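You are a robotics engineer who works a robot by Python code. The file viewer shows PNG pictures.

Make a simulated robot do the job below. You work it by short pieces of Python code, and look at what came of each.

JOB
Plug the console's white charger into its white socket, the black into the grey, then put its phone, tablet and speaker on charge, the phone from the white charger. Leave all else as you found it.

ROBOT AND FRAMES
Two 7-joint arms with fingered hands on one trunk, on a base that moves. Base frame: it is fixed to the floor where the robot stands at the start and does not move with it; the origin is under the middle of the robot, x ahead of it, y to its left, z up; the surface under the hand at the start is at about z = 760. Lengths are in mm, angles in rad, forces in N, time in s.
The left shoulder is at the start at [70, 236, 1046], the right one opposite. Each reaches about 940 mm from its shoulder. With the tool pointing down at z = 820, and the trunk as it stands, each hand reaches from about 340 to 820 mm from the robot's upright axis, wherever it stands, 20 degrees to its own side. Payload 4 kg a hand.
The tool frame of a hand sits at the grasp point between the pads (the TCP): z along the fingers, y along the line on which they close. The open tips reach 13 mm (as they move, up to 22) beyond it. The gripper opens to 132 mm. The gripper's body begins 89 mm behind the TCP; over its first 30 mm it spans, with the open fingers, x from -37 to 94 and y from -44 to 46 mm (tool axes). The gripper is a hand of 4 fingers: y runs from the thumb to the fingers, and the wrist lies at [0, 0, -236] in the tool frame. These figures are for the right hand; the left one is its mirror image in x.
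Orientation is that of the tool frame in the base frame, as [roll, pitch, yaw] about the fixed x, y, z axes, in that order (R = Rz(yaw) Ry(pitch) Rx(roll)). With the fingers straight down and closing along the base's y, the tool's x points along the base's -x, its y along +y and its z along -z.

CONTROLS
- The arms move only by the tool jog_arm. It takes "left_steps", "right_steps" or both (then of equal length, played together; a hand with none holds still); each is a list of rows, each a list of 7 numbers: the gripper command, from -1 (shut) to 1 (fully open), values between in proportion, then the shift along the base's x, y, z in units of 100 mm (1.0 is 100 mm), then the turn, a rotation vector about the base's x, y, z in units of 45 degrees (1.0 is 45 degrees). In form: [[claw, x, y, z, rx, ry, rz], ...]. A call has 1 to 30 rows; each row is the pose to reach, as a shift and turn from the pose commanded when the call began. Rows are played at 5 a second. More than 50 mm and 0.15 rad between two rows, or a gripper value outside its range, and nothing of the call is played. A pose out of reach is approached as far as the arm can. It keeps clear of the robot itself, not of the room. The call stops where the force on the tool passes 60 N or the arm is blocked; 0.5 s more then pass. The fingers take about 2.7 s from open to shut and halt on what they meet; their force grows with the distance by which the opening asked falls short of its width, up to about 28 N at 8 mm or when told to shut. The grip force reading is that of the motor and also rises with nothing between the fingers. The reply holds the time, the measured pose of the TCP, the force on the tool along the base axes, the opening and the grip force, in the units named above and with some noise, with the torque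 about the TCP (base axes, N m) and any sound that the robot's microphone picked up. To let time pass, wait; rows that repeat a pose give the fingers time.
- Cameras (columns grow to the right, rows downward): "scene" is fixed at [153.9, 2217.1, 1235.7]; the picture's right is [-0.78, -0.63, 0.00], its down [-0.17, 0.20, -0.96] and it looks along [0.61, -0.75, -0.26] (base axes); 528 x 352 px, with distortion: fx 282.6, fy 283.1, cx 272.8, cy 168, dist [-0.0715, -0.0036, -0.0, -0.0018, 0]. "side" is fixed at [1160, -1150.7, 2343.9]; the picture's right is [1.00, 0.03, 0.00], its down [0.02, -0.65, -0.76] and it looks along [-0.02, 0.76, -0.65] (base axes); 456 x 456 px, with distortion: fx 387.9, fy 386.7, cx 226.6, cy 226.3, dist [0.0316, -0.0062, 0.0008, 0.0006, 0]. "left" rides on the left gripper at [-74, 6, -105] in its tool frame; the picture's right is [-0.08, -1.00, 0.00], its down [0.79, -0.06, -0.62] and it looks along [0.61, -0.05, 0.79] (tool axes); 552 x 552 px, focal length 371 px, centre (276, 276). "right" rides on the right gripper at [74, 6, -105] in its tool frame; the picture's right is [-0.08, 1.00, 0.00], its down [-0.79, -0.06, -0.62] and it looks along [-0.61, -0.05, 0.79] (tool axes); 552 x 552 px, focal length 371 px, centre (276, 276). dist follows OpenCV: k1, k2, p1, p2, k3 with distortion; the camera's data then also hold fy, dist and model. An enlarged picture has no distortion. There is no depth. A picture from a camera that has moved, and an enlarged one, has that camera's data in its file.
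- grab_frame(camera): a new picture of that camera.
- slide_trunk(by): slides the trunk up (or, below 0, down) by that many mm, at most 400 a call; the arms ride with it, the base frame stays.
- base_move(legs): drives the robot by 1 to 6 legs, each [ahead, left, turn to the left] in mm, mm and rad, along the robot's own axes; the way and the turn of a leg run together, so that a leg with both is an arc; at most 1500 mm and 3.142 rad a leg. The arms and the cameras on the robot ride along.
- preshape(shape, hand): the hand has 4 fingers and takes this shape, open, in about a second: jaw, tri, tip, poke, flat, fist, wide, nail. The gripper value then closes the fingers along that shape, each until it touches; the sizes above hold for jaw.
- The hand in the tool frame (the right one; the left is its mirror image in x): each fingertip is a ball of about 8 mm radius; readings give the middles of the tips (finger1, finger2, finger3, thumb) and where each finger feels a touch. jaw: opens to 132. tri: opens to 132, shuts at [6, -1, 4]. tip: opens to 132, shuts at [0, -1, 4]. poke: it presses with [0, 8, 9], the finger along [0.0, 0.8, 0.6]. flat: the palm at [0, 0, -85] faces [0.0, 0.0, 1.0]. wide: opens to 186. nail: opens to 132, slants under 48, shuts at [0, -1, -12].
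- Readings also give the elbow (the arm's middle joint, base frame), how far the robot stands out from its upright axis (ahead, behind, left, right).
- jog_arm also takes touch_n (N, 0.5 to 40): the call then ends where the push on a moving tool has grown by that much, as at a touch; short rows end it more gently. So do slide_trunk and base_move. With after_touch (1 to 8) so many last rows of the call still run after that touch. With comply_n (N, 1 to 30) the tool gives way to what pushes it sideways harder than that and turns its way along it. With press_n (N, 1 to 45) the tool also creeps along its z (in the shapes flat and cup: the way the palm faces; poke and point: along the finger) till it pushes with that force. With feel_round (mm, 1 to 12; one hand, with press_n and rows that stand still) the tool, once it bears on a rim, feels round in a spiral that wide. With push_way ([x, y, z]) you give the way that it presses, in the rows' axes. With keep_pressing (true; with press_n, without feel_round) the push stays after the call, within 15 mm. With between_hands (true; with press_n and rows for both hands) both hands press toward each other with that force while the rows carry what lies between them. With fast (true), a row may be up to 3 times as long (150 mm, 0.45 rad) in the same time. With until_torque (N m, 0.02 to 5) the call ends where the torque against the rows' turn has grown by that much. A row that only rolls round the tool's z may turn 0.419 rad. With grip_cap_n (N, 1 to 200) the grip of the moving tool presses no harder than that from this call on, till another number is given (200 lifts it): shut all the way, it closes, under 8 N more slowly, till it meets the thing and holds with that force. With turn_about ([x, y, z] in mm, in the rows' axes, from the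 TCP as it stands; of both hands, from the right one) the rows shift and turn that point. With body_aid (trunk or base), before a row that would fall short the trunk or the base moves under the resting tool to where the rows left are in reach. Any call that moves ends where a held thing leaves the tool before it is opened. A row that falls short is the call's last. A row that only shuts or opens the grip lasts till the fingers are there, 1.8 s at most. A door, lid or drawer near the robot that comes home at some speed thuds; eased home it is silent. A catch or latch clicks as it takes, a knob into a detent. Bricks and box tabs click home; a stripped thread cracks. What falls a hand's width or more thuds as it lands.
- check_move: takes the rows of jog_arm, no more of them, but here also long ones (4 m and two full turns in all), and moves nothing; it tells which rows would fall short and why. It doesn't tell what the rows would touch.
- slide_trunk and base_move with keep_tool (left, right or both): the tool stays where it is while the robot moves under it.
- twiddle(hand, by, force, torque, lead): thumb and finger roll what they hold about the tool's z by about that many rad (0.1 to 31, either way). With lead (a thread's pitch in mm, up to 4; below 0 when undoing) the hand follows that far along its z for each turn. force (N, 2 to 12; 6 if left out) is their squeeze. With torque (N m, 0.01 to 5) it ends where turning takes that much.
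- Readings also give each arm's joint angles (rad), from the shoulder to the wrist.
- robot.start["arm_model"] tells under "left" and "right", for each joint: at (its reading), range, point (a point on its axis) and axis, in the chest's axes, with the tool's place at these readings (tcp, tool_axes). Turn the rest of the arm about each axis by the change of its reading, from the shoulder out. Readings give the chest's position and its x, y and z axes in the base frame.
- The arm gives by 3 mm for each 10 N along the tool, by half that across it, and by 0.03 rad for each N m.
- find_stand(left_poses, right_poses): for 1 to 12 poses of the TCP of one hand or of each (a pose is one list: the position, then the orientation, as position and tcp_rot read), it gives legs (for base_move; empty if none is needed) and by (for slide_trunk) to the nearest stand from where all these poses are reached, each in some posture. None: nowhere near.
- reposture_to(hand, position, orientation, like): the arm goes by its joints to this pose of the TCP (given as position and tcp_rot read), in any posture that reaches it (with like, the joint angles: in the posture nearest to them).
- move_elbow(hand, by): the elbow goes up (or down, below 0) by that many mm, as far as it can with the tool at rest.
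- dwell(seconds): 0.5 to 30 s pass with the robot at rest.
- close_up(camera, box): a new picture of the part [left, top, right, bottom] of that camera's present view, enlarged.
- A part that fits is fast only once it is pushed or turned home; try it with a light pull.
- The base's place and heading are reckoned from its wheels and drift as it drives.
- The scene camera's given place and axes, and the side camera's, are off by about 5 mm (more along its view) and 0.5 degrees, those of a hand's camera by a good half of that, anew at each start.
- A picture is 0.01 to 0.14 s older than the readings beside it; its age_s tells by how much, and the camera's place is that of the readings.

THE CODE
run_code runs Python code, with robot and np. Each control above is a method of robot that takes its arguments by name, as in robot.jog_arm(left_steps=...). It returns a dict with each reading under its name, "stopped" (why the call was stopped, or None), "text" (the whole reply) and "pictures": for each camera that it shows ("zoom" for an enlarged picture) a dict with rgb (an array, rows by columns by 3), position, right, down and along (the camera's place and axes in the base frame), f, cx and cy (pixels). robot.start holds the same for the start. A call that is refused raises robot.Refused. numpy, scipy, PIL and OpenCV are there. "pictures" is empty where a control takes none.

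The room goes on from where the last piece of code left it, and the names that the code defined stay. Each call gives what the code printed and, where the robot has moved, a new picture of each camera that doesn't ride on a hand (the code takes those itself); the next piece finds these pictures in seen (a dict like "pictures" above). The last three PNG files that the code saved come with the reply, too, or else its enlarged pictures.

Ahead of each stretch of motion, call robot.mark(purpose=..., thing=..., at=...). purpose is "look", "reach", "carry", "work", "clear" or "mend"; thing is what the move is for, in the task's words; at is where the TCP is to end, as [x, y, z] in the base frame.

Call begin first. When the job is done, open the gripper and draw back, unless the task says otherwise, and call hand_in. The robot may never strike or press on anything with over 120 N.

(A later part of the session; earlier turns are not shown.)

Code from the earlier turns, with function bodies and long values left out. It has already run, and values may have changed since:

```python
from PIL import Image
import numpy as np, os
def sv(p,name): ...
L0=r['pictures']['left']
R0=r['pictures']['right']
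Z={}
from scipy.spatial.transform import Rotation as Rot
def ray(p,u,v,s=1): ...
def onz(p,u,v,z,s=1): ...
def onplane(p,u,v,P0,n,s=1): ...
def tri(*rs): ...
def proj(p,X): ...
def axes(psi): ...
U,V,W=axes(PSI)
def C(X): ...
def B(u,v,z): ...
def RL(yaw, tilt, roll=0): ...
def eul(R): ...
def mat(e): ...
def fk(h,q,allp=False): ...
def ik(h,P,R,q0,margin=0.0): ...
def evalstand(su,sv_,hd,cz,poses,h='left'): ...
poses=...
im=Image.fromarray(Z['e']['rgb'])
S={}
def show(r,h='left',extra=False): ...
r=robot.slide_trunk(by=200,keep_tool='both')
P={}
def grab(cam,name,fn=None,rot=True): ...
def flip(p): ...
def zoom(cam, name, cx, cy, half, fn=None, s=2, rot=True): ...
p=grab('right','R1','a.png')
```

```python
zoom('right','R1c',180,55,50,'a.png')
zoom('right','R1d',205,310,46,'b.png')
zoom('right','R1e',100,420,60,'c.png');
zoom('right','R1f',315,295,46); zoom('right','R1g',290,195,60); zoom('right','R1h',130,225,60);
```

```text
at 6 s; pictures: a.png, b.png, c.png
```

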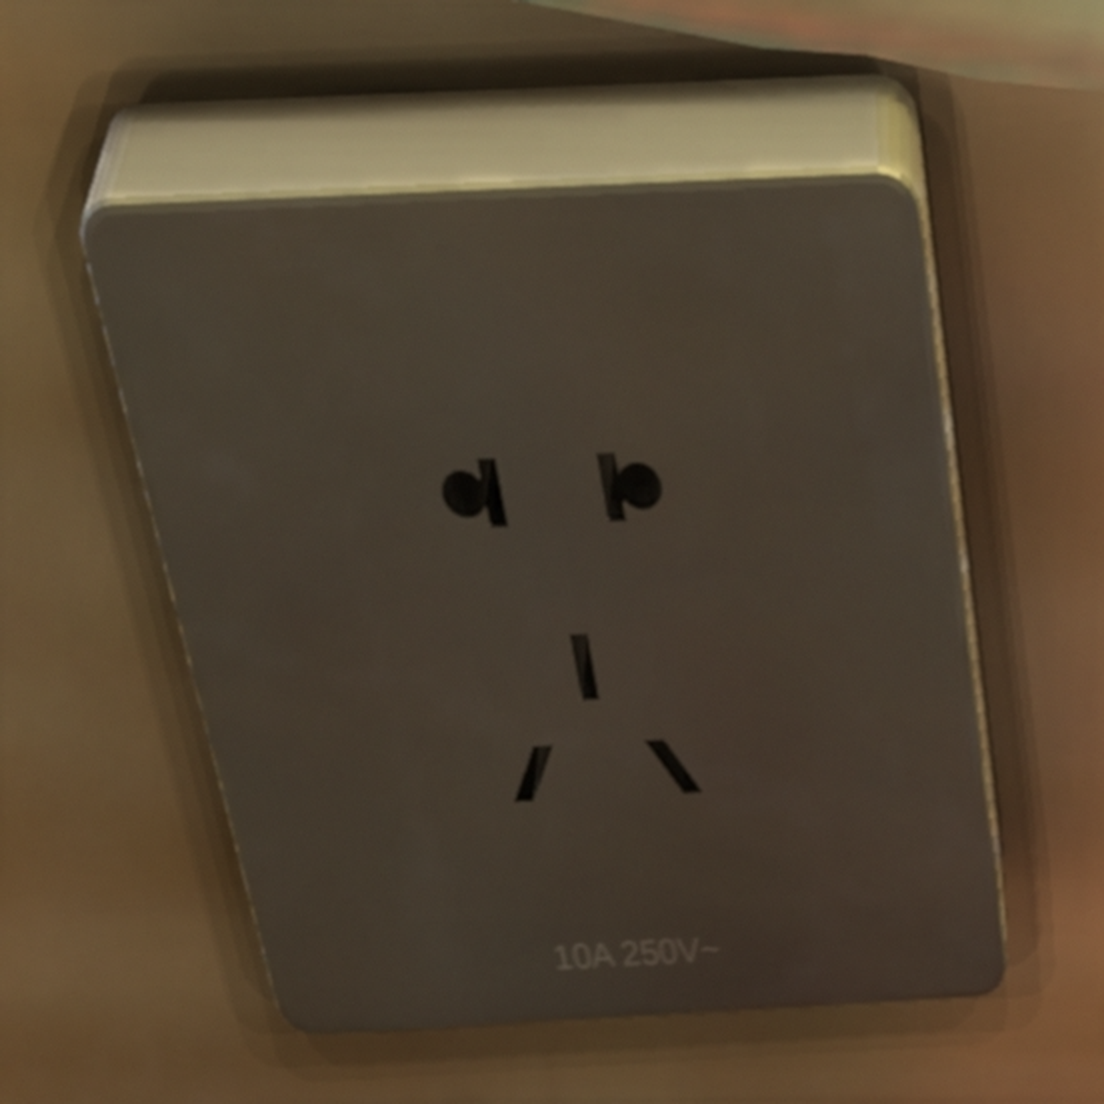

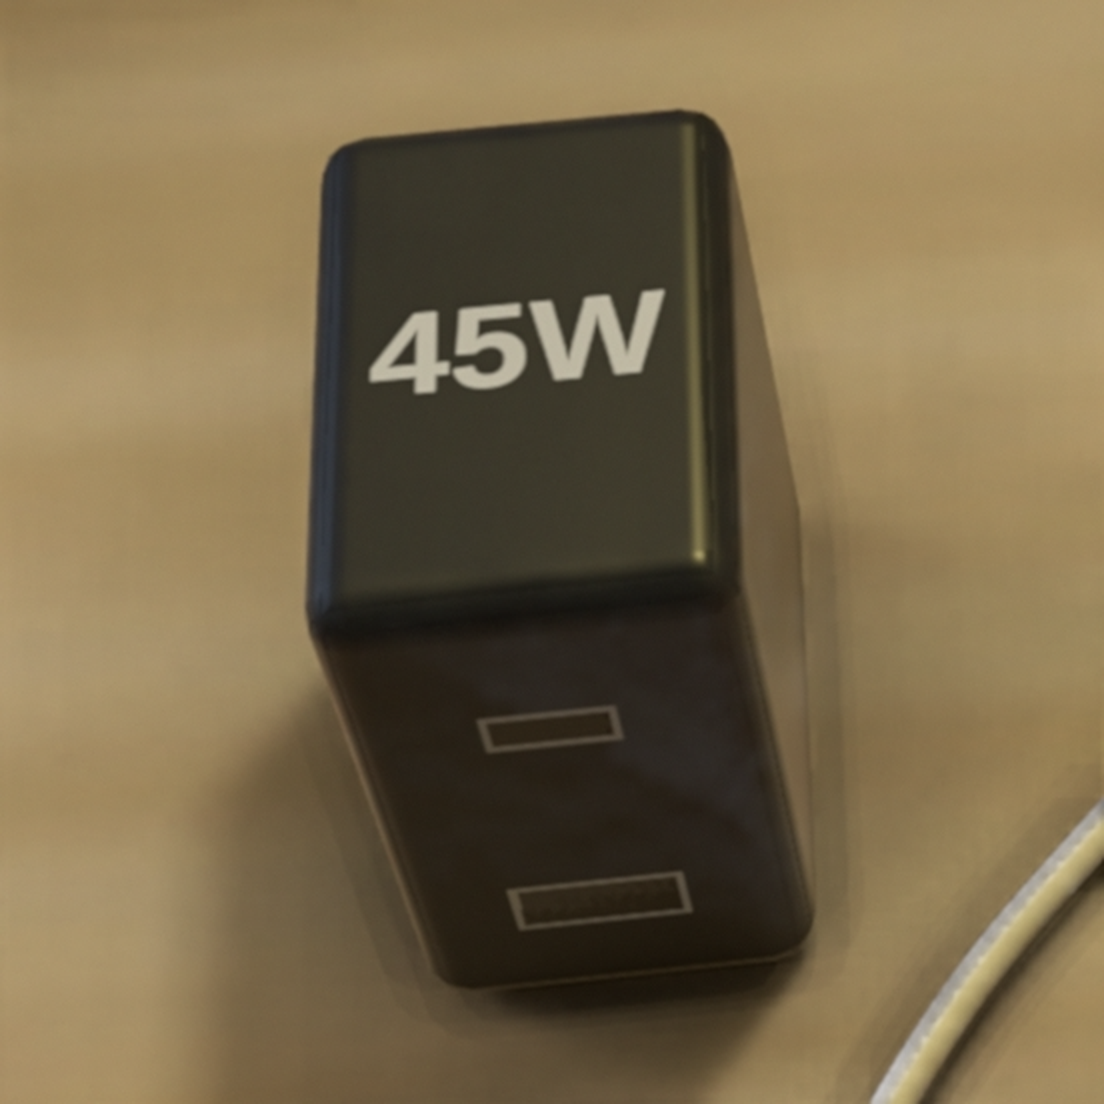

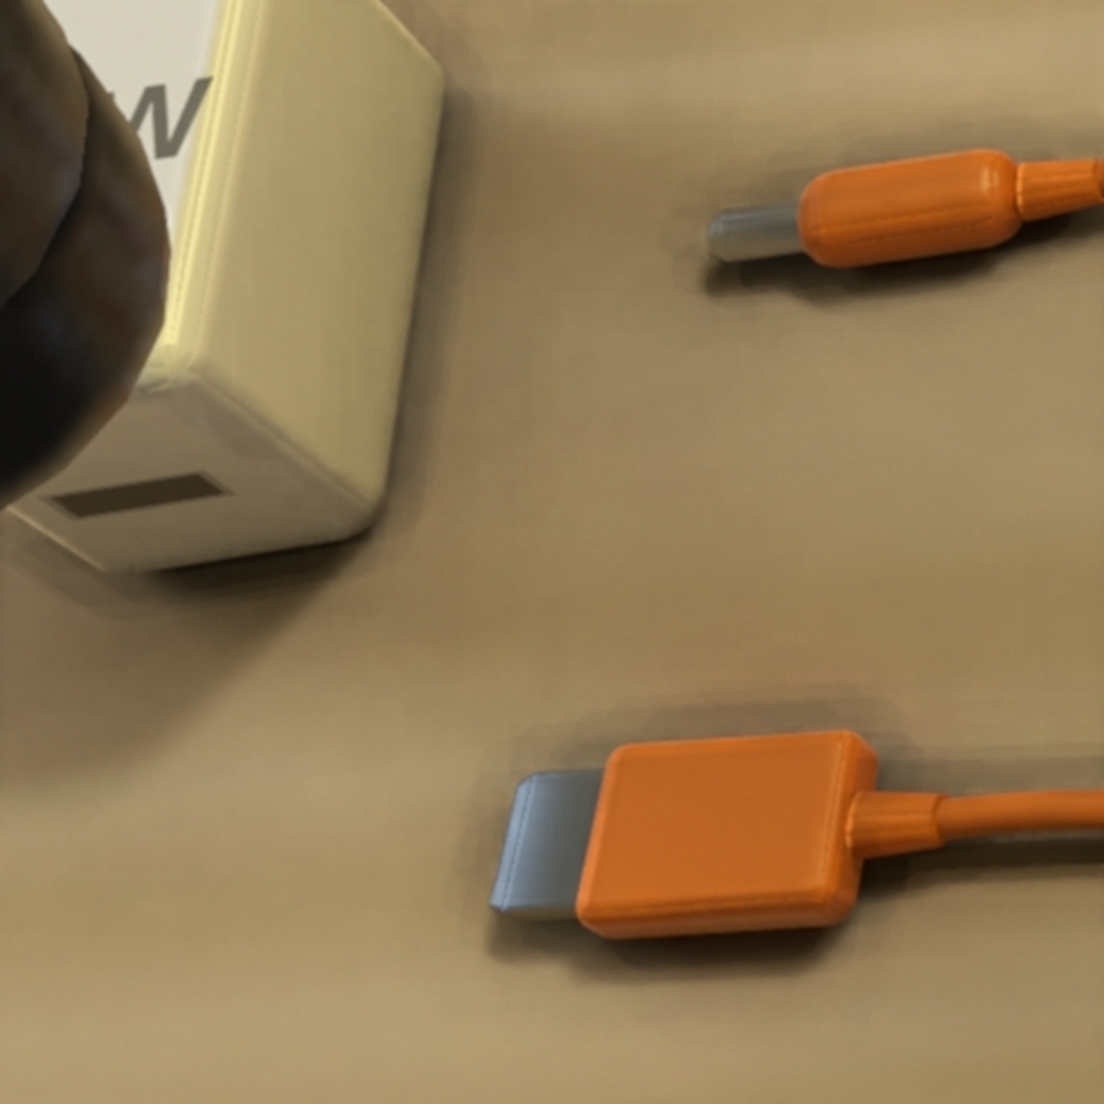

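```python
from scipy.spatial.transform import Slerp
def RR(yaw,tilt,roll=0):
    R=RL(yaw,tilt,roll); return np.column_stack([-R[:,0],-R[:,1],R[:,2]])
CMD={}; G={'left':1.0,'right':1.0}
def cur(h):
    r=S['r']; return np.array(r[h+'_position'],float),mat(r[h+'_tcp_rot'])
def start(h): return CMD[h] if h in CMD else cur(h)
def gv(mm): return float(np.clip(mm/66-1,-1,1))
def rows_from(h,poses,grips):
    p0,R0_=start(h)
    return [[float(g)]+((p-p0)/100).tolist()+(Rot.from_matrix(R@R0_.T).as_rotvec()/(np.pi/4)).tolist() for (p,R),g in zip(poses,grips)]
def plan(h,wps,n=None,step=35,astep=0.12,ease=True,rnd=0.0):
    # wps: list of (pos,R); returns eased list of poses along the polyline
    pts=[start(h)]+[(np.array(p,float),R) for p,R in wps]
    L=[max(np.linalg.norm(b[0]-a[0])/step,np.linalg.norm(Rot.from_matrix(b[1]@a[1].T).as_rotvec())/astep,1e-6) for a,b in zip(pts,pts[1:])]
    cum=np.r_[0,np.cumsum(L)]
    if n is None: n=int(np.ceil(cum[-1]+(1.5 if ease else -1e-6)))
    n=max(n,1)
    w=np.ones(n)
    if ease and n>=4: w[0]=0.55; w[-1]=0.35; w[-2]=0.7
    s=np.cumsum(w)/w.sum()*cum[-1]; s[-1]=cum[-1]
    sl=Slerp(cum,Rot.from_matrix([R for _,R in pts])); PP=np.array([p for p,_ in pts])
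    f=lambda x: np.array([np.interp(x,cum,PP[:,i]) for i in range(3)])
    out=[]
    for x in s:
        d=min(rnd,x,cum[-1]-x)
        p=np.mean([f(x+k*d) for k in np.linspace(-1,1,9)],0) if d>0 else f(x)
        out.append((p,sl(min(x,cum[-1])).as_matrix()))
    return out
def play(left=None,right=None,gl=None,gr=None,check=False,extra=False,**kw):
    a={}
    for h,ps,g in(('left',left,gl),('right',right,gr)):
        if ps is None: continue
        gs=[G[h]]*len(ps) if g is None else ([g]*len(ps) if np.isscalar(g) else list(g))
        a[h+'_steps']=rows_from(h,ps,gs)
    if check:
        r=robot.check_move(**a); print(r['text']); return r
    r=robot.jog_arm(**a,**kw)
    for h,ps in(('left',left),('right',right)):
        if ps is None: continue
        G[h]=a[h+'_steps'][-1][0]
        show(r,h,extra)
        CMD.pop(h,None)
        e=np.array(r[h+'_position'])-ps[-1][0]; ea=Rot.from_matrix(mat(r[h+'_tcp_rot'])@ps[-1][1].T).as_rotvec()
        print('   off aim',C(e),np.degrees(C(ea)).round(2).tolist())
        if r['stopped'] is None and not any(k in kw for k in('press_n','comply_n','after_touch')): CMD[h]=ps[-1]
    return r
pl=plan('left',[(B(465,560,950),RL(-120,5)),(B(460,440,915),RL(-60,14)),(B(470,327,875),RL(0,25))],n=28)
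pr=plan('right',[(B(480,-80,990),RR(35,18)),(B(560,-200,930),RR(65,35))],n=18,rnd=2); pr+= [pr[-1]]*10
play(pl,pr,check=True);
```

```text
left hand would fall short: row 21, 22, 23, 24, 25, 26, 27, 28 (row 21: joint 4 at its end (1 is at the shoulder); short by 5.0 mm and 0.052 rad; the last pose is in reach with the trunk moved by 50.0 mm; with body_aid the robot looks for a place from which the rows are in reach)
left fingertips at the last pose, as now bent (base frame): [[384.0, 346.0, 863.0], [404.0, 351.0, 873.0], [425.0, 355.0, 883.0], [371.0, 497.0, 873.0]]
right fingertips at the last pose, as now bent (base frame): [[515.0, -73.0, 914.0], [519.0, -54.0, 927.0], [523.0, -36.0, 940.0], [664.0, -86.0, 928.0]]
at 6 s; pictures: scene, side
```

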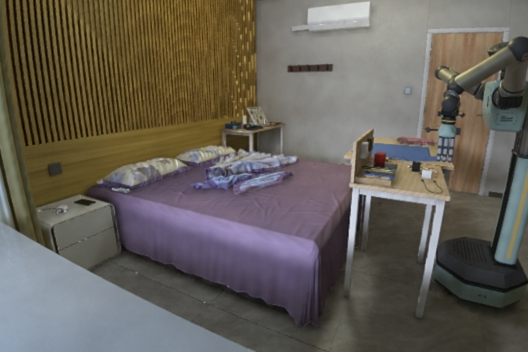

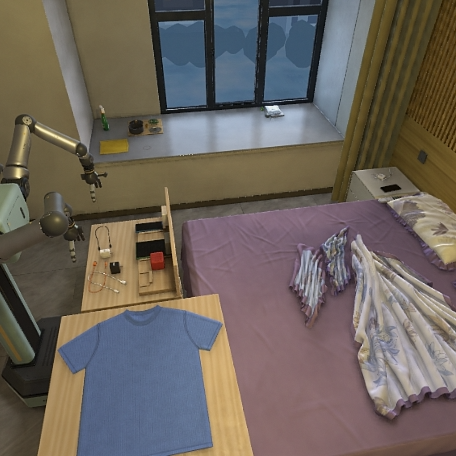

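```python
pl=plan('left',[(B(475,560,945),RL(-120,0)),(B(475,440,905),RL(-60,4)),(B(495,327,860),RL(0,10))],n=28,rnd=2)
r=play(pl,pr,check=True)
if 'short' not in r['text']:
    robot.mark(purpose='reach',thing='white charger',at=B(510,327,790).tolist())
    play(pl,pr,extra=True)
    r=robot.preshape(shape='tri',hand='left'); show(r,extra=True)
    grab('left','L2','a.png'); grab('right','R2','b.png')
```

```text
left hand would fall short: row 27, 28 (row 27: joint 1, 2, 7 at its end (1 is at the shoulder); short by 3.0 mm and 1.71 rad; another posture of the arm reaches the last pose; with body_aid the robot looks for a place from which the rows are in reach)
left fingertips at the last pose, as now bent (base frame): [[405.0, 351.0, 853.0], [428.0, 356.0, 857.0], [450.0, 361.0, 861.0], [394.0, 502.0, 858.0]]
right fingertips at the last pose, as now bent (base frame): [[515.0, -73.0, 914.0], [519.0, -54.0, 927.0], [523.0, -36.0, 940.0], [664.0, -86.0, 928.0]]
at 6 s; pictures: scene, side
```

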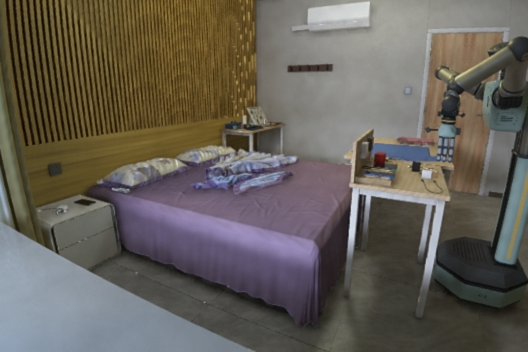

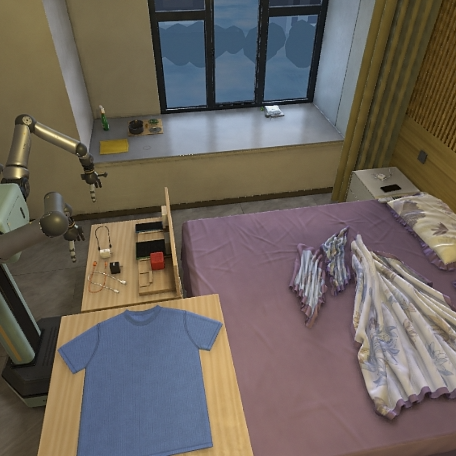

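```python
def rows_from(h,poses,grips):
    p0,R0_=start(h); out=[]; prev=np.zeros(3)
    for (p,R),g in zip(poses,grips):
        rv=Rot.from_matrix(R@R0_.T).as_rotvec(); a=np.linalg.norm(rv)
        if a>2:
            alt=rv*(a-2*np.pi)/a
            if np.linalg.norm(alt-prev)<np.linalg.norm(rv-prev): rv=alt
        prev=rv
        out.append([float(g)]+((p-p0)/100).tolist()+(rv/(np.pi/4)).tolist())
    return out
r=play(pl,pr,check=True)
if 'short' not in r['text']:
    robot.mark(purpose='reach',thing='white charger',at=B(510,327,790).tolist())
    play(pl,pr,extra=True)
    r=robot.preshape(shape='tri',hand='left'); show(r,extra=True)
    grab('left','L2','a.png'); grab('right','R2','b.png')
```

```text
every row is in reach
left fingertips at the last pose, as now bent (base frame): [[405.0, 351.0, 853.0], [428.0, 356.0, 857.0], [450.0, 361.0, 861.0], [394.0, 502.0, 858.0]]
right fingertips at the last pose, as now bent (base frame): [[515.0, -73.0, 914.0], [519.0, -54.0, 927.0], [523.0, -36.0, 940.0], [664.0, -86.0, 928.0]]
t 12.3 stop: None | pos(c) [494.8 327.6 862.9] F(c) [ 0.1 -0.  -0.5] T(c) [0.02, -0.0, -0.04] open 131.7 grip 0.0
   left_tcp_rot: [3.138, -0.17, 0.218]
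   left_fingertips: [[-23.3, 73.9, 4.9], [0.5, 73.5, 5.3], [22.7, 73.6, 5.8], [-0.3, -76.0, 3.8]]
   left_joint angles: [-1.101, 2.52, 0.677, 2.368, -0.873, -0.297, 1.569]
   left_elbow: [322.3, 630.2, 1356.8]
   left joints allow a turn about the tool's z of: [4.538, -1.396]
   right joints allow a turn about the tool's z of: [3.491, -2.269]
   off aim [-0.2  0.6  2.9] [-0.2, 0.26, -0.24]
t 12.3 stop: None | pos(c) [ 558.4 -200.4  930.2] F(c) [0.6 0.5 0.1] T(c) [-0.0, -0.06, 0.0] open 132.0 grip 0.0
   right_tcp_rot: [3.141, 0.611, -1.787]
   right_fingertips: [[23.2, 74.7, 5.6], [-0.6, 73.5, 5.0], [-23.1, 74.6, 5.4], [0.3, -74.8, 4.3]]
   right_joint angles: [1.429, 1.449, -1.578, 1.965, -0.948, 0.297, -0.609]
   right_elbow: [299.3, -384.7, 1233.2]
   left joints allow a turn about the tool's z of: [4.538, -1.396]
   right joints allow a turn about the tool's z of: [3.491, -2.269]
   off aim [-1.6 -0.4  0.2] [0.02, 0.02, -0.07]
t 13.2 stop: None | pos(c) [495.  327.5 862.8] F(c) [-0.4 -0.4 -0.1] T(c) [0.03, 0.02, 0.02] open 131.8 grip 0.0
   left_tcp_rot: [3.138, -0.17, 0.218]
   left_fingertips: [[-23.3, 73.9, 4.9], [0.5, 73.5, 5.3], [23.1, 100.4, -11.6], [-0.4, -75.8, 3.6]]
   left_joint angles: [-1.101, 2.52, 0.677, 2.368, -0.873, -0.297, 1.569]
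   left_elbow: [321.6, 633.0, 1356.5]
at 13 s; pictures: scene, side, a.png, b.png
```

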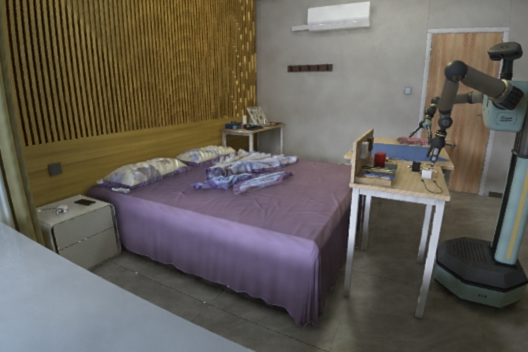

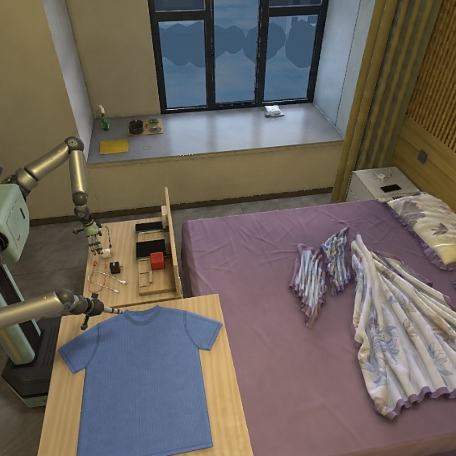

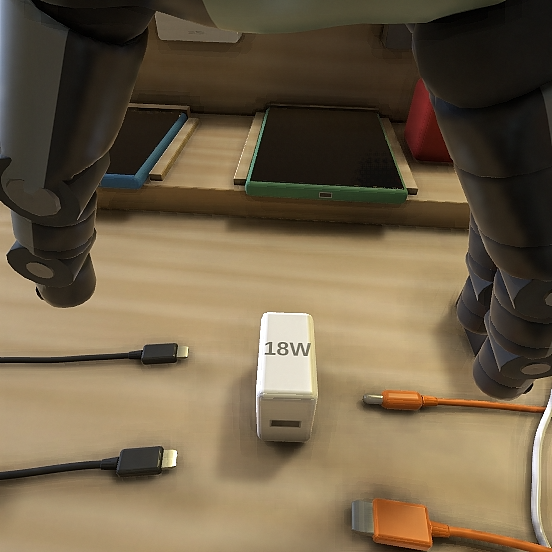

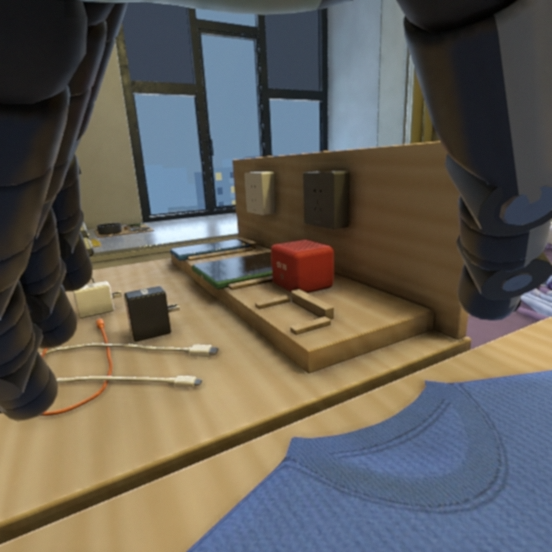

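```python
zoom('left','L2a',285,378,72,'a.png')
zoom('right','R2a',125,305,60,'b.png')
zoom('left','L2b',325,190,90,'c.png')
zoom('left','L2c',150,410,75); zoom('left','L2d',400,465,85); zoom('left','L2e',125,165,50); zoom('right','R2b',297,197,60); zoom('right','R2c',295,285,60); zoom('right','R2d',200,365,46);
for k in ('L2','L2a','R2'):
    print({kk:vv for kk,vv in P[k].items() if kk not in('rgb','tool')})
```

```text
{'position': array([323.9, 403.4, 953.7]), 'right': array([ 0.3, -1. ,  0. ]), 'down': array([-0.6, -0.2, -0.7]), 'along': array([ 0.7,  0.2, -0.7]), 'f': 371.2, 'cx': 276.0, 'cy': 276.0, 'age_s': 0.03, 'flipped': True}
{'position': array([323.9, 403.4, 953.7]), 'right': array([ 0.3, -1. ,  0. ]), 'down': array([-0.6, -0.2, -0.7]), 'along': array([ 0.7,  0.2, -0.7]), 'f': 2846.0, 'cx': 483.0, 'cy': -230.0, 'age_s': 0.03, 'flipped': True}
{'position': array([ 557.3, -189.2,  975.3]), 'right': array([ 1. , -0.3, -0. ]), 'down': array([-0.1, -0.3, -1. ]), 'along': array([ 0.3,  0.9, -0.3]), 'f': 371.2, 'cx': 276.0, 'cy': 276.0, 'age_s': 0.055, 'flipped': True}
at 13 s; pictures: a.png, b.png, c.png
```

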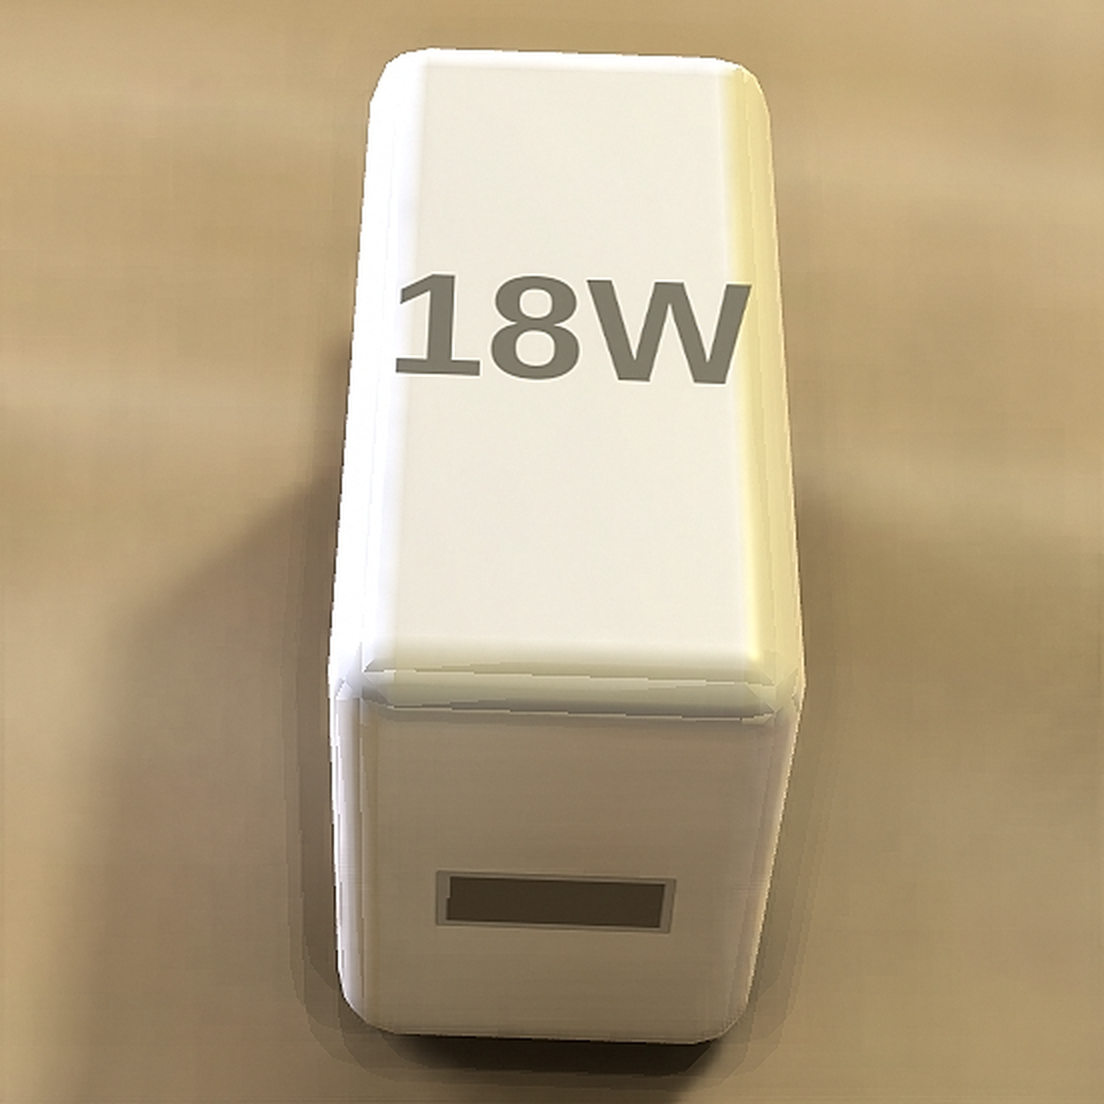

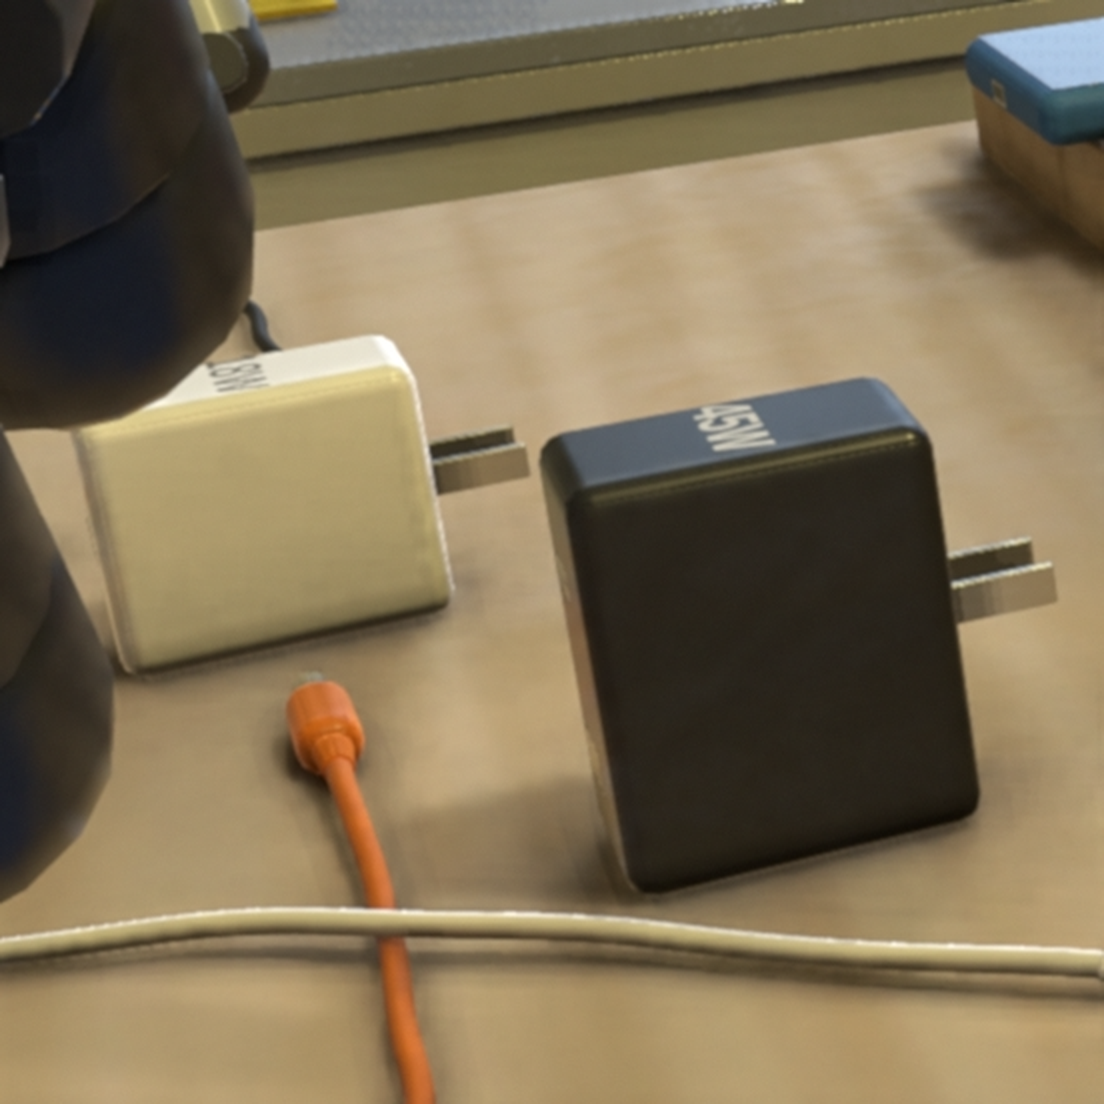

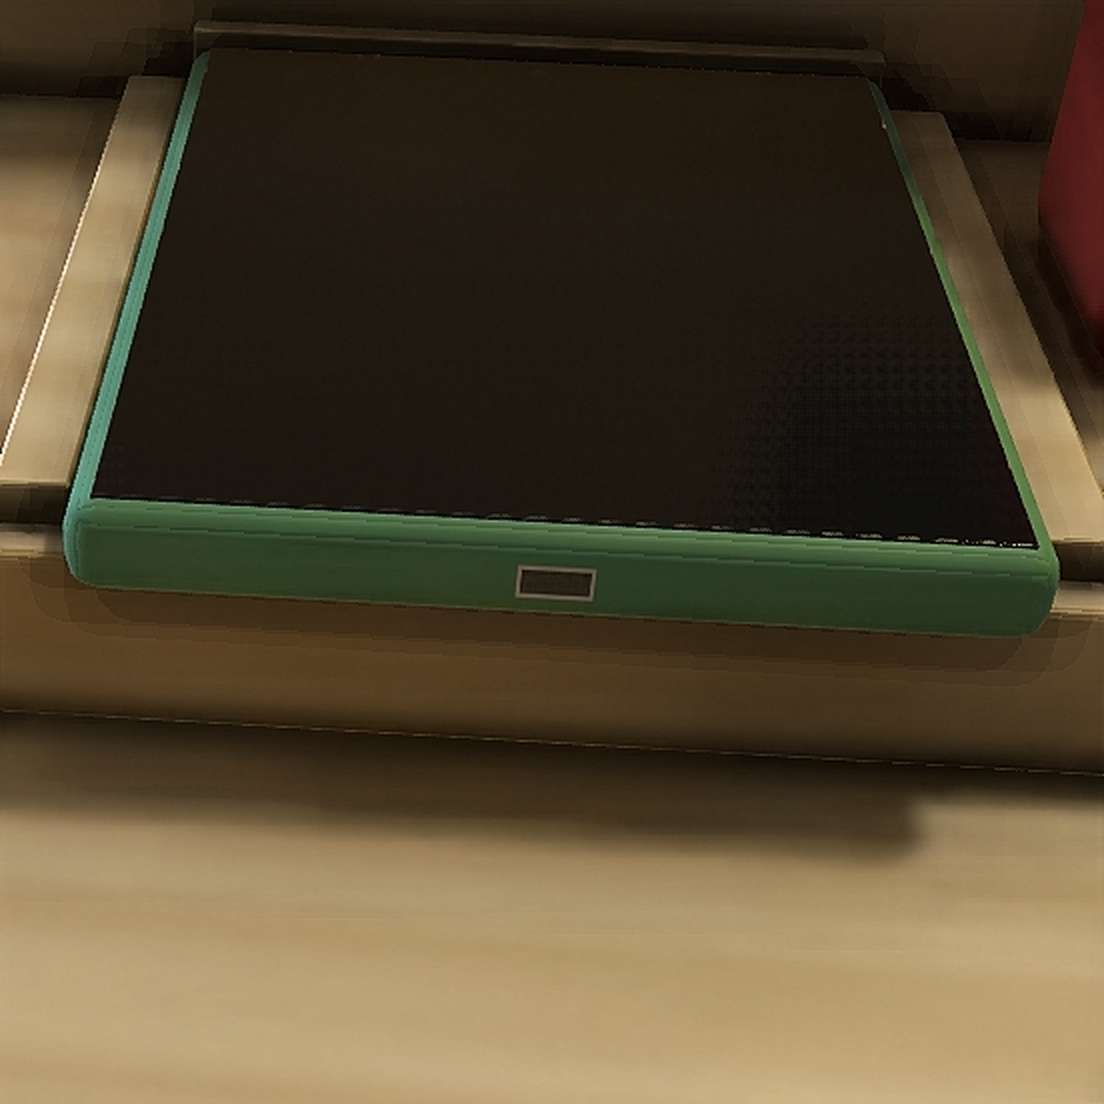

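```python
def T(*obs):
    X,e=tri(*[ray(P[n],u,v) for n,u,v in obs]); return C(X),e
def Pz(n,u,v,z): return C(onz(P[n],u,v,z))
def Pu(n,u,v,uu): return C(onplane(P[n],u,v,B(uu,0,0),U))
def Pv(n,u,v,vv): return C(onplane(P[n],u,v,B(0,vv,0),V))
def hd(a,b): d=np.array(b)-np.array(a); return round(float(np.degrees(np.arctan2(d[1],d[0]))),2),round(float(np.linalg.norm(d)),1)
print('white label',T(('L2a',572,329),('R2a',238,376)))
print('white port',T(('L2a',555,902),('R1e',141,496)))
print('black label',T(('R1d',517,340),('R2a',733,427)))
print('barrel tip',T(('L2',363,400),('R1e',708,237),('R2a',312,676)))
zt=799
a1,a2=Pz('L2a',329,670,zt-3),Pz('L2a',370,100,zt-3); b1,b2=Pz('L2a',805,680,zt-3),Pz('L2a',772,120,zt-3)
print(a1,a2,hd(a1,a2),b1,b2,hd(b1,b2))
print(hd(Pz('L2a',437,870,782),Pz('L2a',677,879,782)))
print('tablet front edge',hd(Pz('L2b',90,497,797),Pz('L2b',1038,548,797)),'riser bottom',hd(Pz('L2b',0,710,760),Pz('L2b',1103,773,760)),Pz('L2b',550,742,760))
print('tablet left',hd(Pz('L2b',90,497,797),Pz('L2b',210,50,797)),'right',hd(Pz('L2b',1038,548,797),Pz('L2b',868,77,797)))
for n,uv in dict(tipTop=(526,444),tipBot=(529,476),rootTop=(435,459),bodyTopFront=(412,368),bodyBotFront=(450,605),bodyBotRear=(128,672),bodyTopRear=(85,430)).items(): print(n,Pv('R2a',*uv,321 if n[0]!='b' else 315))
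```

```text
white label (array([510.4, 321.4, 805.9]), [4.3, 4.3])
white port (array([480.7, 320.4, 792.8]), [3.3, 3.3])
black label (array([568.8, 190.3, 819.6]), [1.4, 1.4])
barrel tip (array([510.5, 279.7, 764.6]), [4.4, 2.4, 3.0])
[496.3 335.6 796. ] [542.4 337.8 796. ] (2.75, 46.2) [498.  306.5 796. ] [543.1 308.5 796. ] (2.42, 45.1)
(-87.55, 15.1)
tablet front edge (-90.26, 133.8) riser bottom (-90.16, 167.9) [699.8 294.7 760. ]
tablet left (-0.17, 192.4) right (-0.28, 193.9)
tipTop [549.9 321.  781.8]
tipBot [549.4 321.  775.8]
rootTop [534.8 321.  782.2]
bodyTopFront [533.6 315.  800.9]
bodyBotFront [532.6 315.  757. ]
bodyBotRear [481.6 315.  756.9]
bodyTopRear [482.9 315.  800.2]
at 13 s; pictures: none, as the robot has not moved
```

```python
for n,f in (('L2c','a.png'),('L2d','b.png'),('R2c','c.png')): Image.fromarray(P[n]['rgb']).save(f)
print('white port R1',Pz('R1e',141,496,782),'L2',Pz('L2a',555,902,782))
print('black top corners',[Pz('R1d',*uv,812) for uv in [(308,610),(325,165),(735,590),(728,140)]])
print(P['L2']['right'].tolist(),P['L2']['position'].tolist())
for n in ('L2','R1','R2'):
    p=P[n]; t,R=p['tool']; print(n,R.T@(p['position']-t),(R.T@p['along']).round(4).tolist(),(R.T@p['right']).round(4).tolist())
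```

```text
white port R1 [481.3 324.9 782. ] L2 [489.7 320.9 782. ]
black top corners [array([551.5, 208.3, 812. ]), array([596.6, 208.1, 812. ]), array([549.2, 174.4, 812. ]), array([595.2, 173.6, 812. ])]
[0.2902, -0.9568, 0.0179] [323.9, 403.4, 953.7]
L2 [ -73.6    5.9 -104.9] [0.617, -0.0476, 0.7855] [0.0783, 0.9969, -0.0011]
R1 [  73.3    7.1 -105.7] [-0.6138, -0.0476, 0.7881] [0.0756, -0.9971, -0.0014]
R2 [  74.2    7.4 -105.9] [-0.6145, -0.0513, 0.7872] [0.0793, -0.9969, -0.0032]
at 13 s; pictures: a.png, b.png, c.png
```

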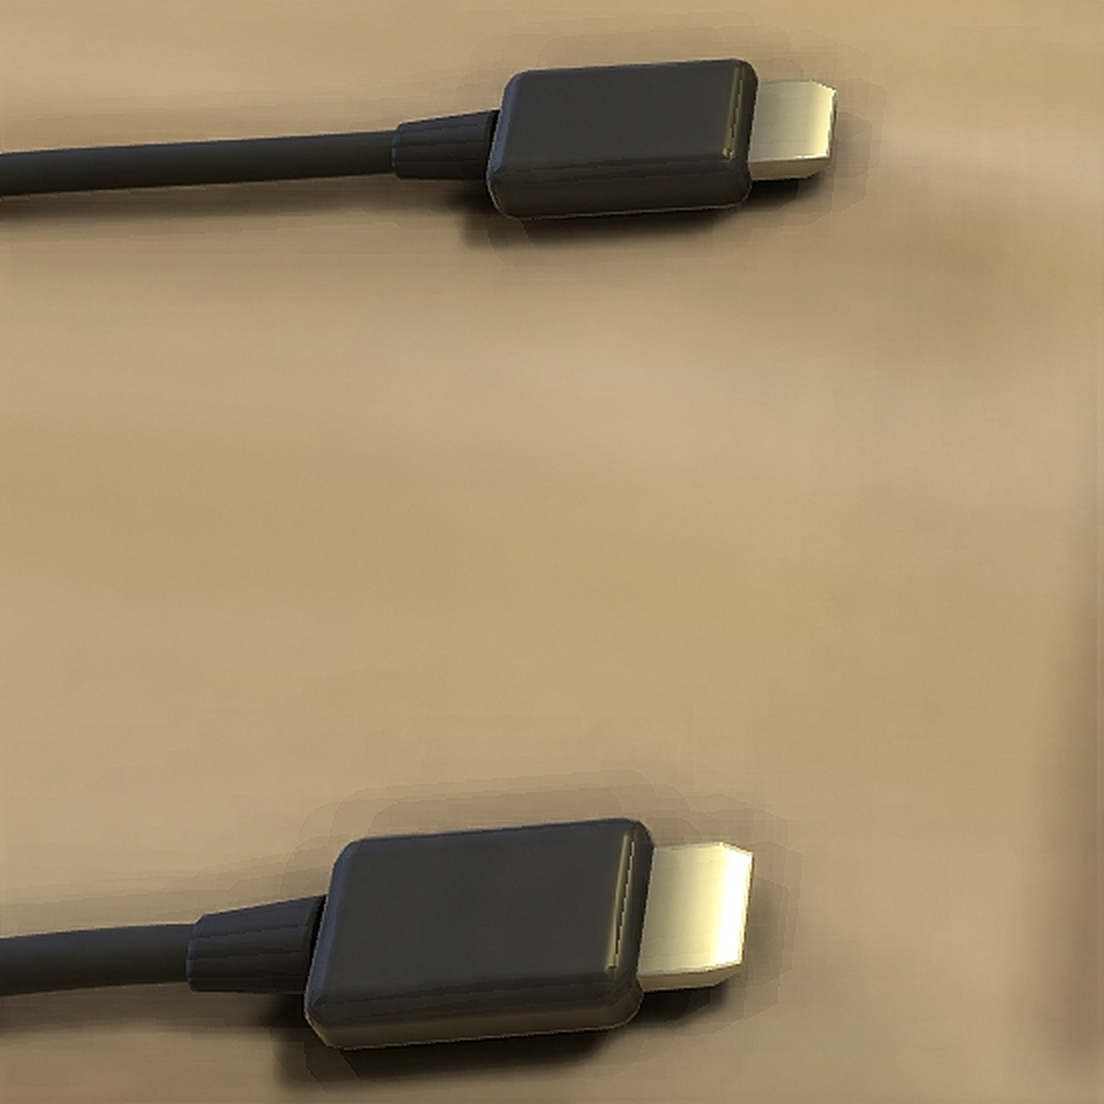

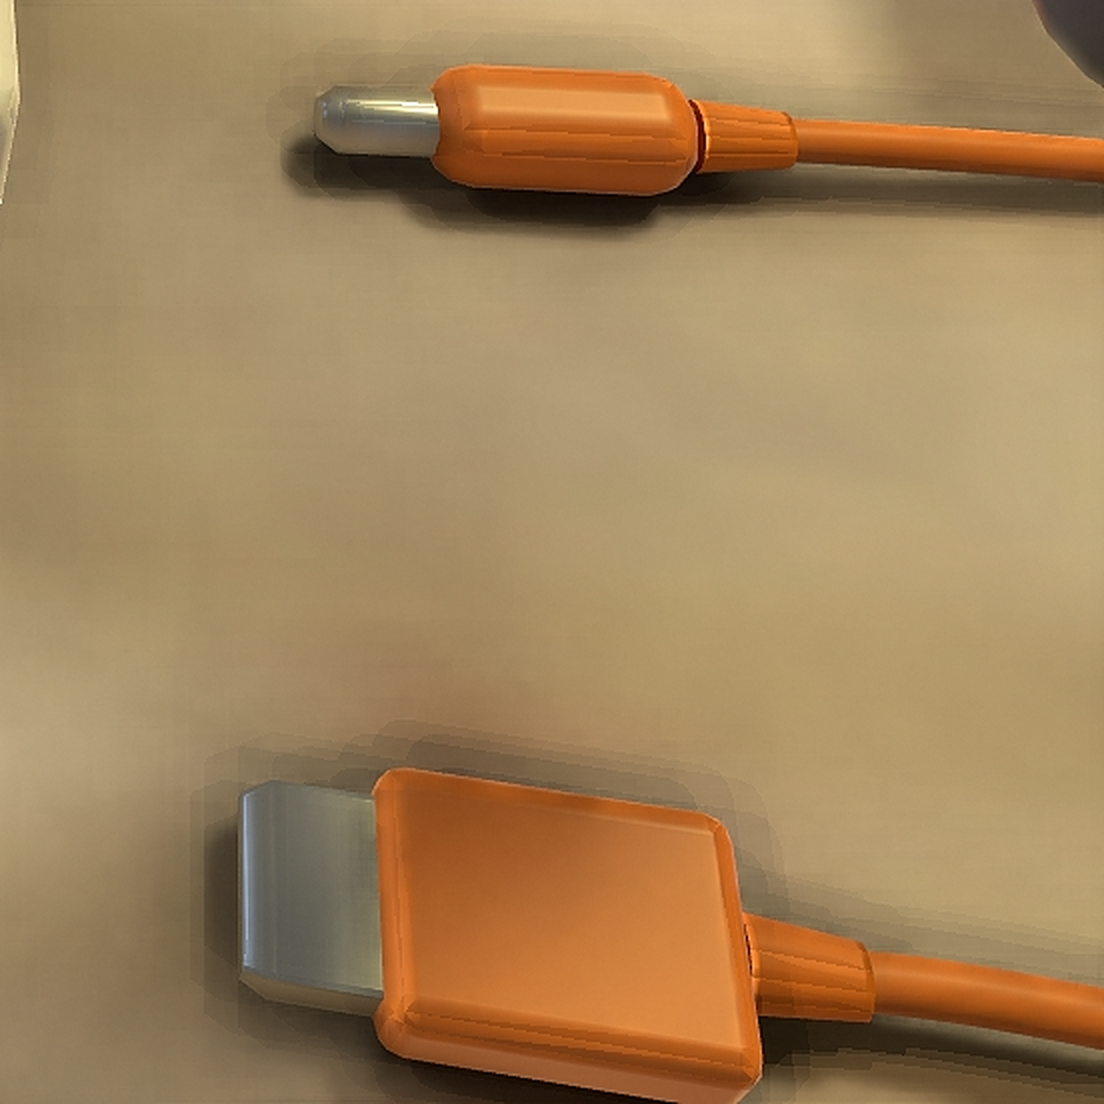

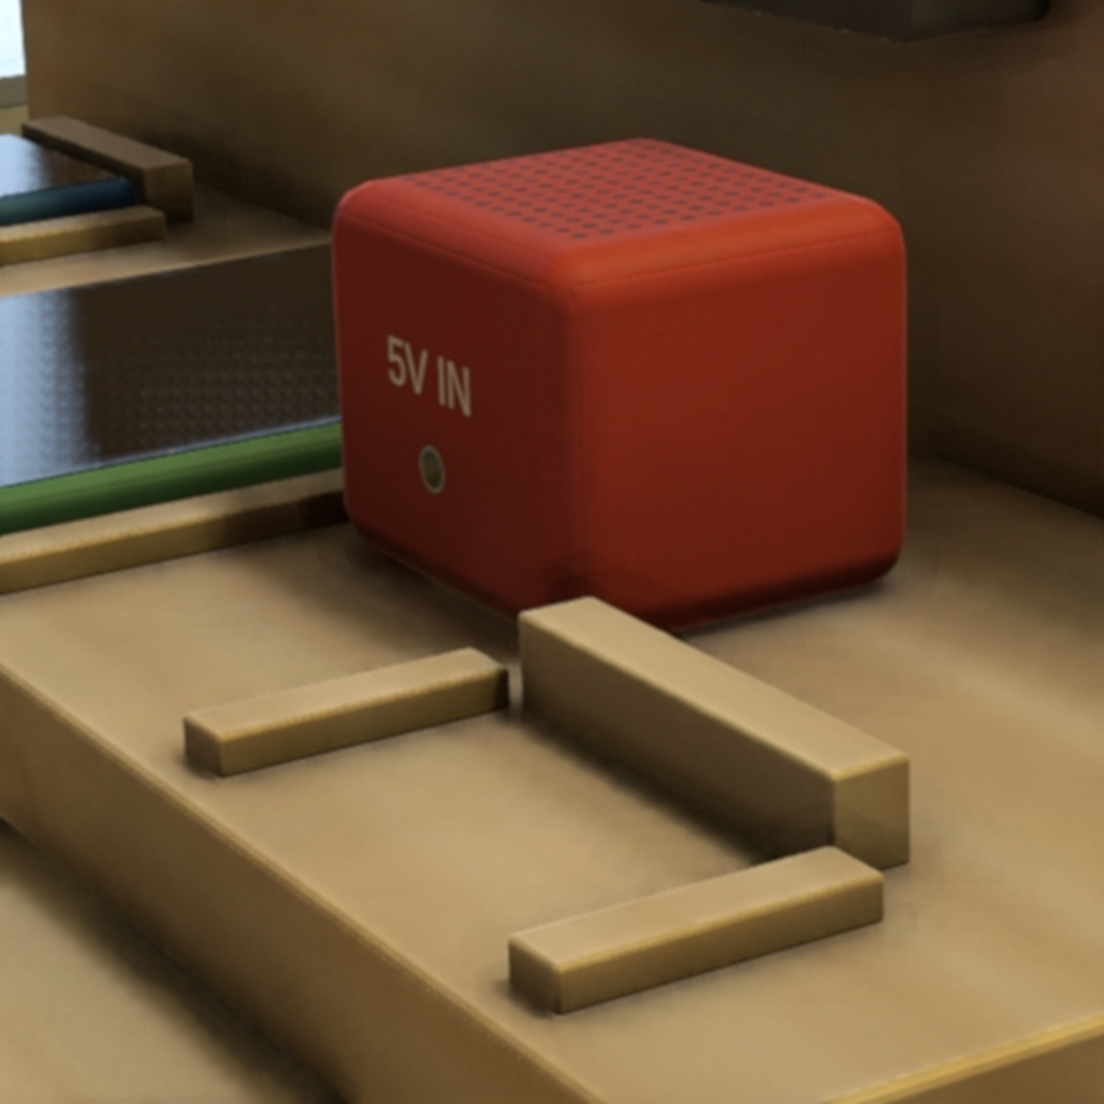

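```python
for n,f in (('R1g','a.png'),('R1h','b.png'),('R2b','c.png')): Image.fromarray(P[n]['rgb']).save(f)
```

```text
at 13 s; pictures: a.png, b.png, c.png
```

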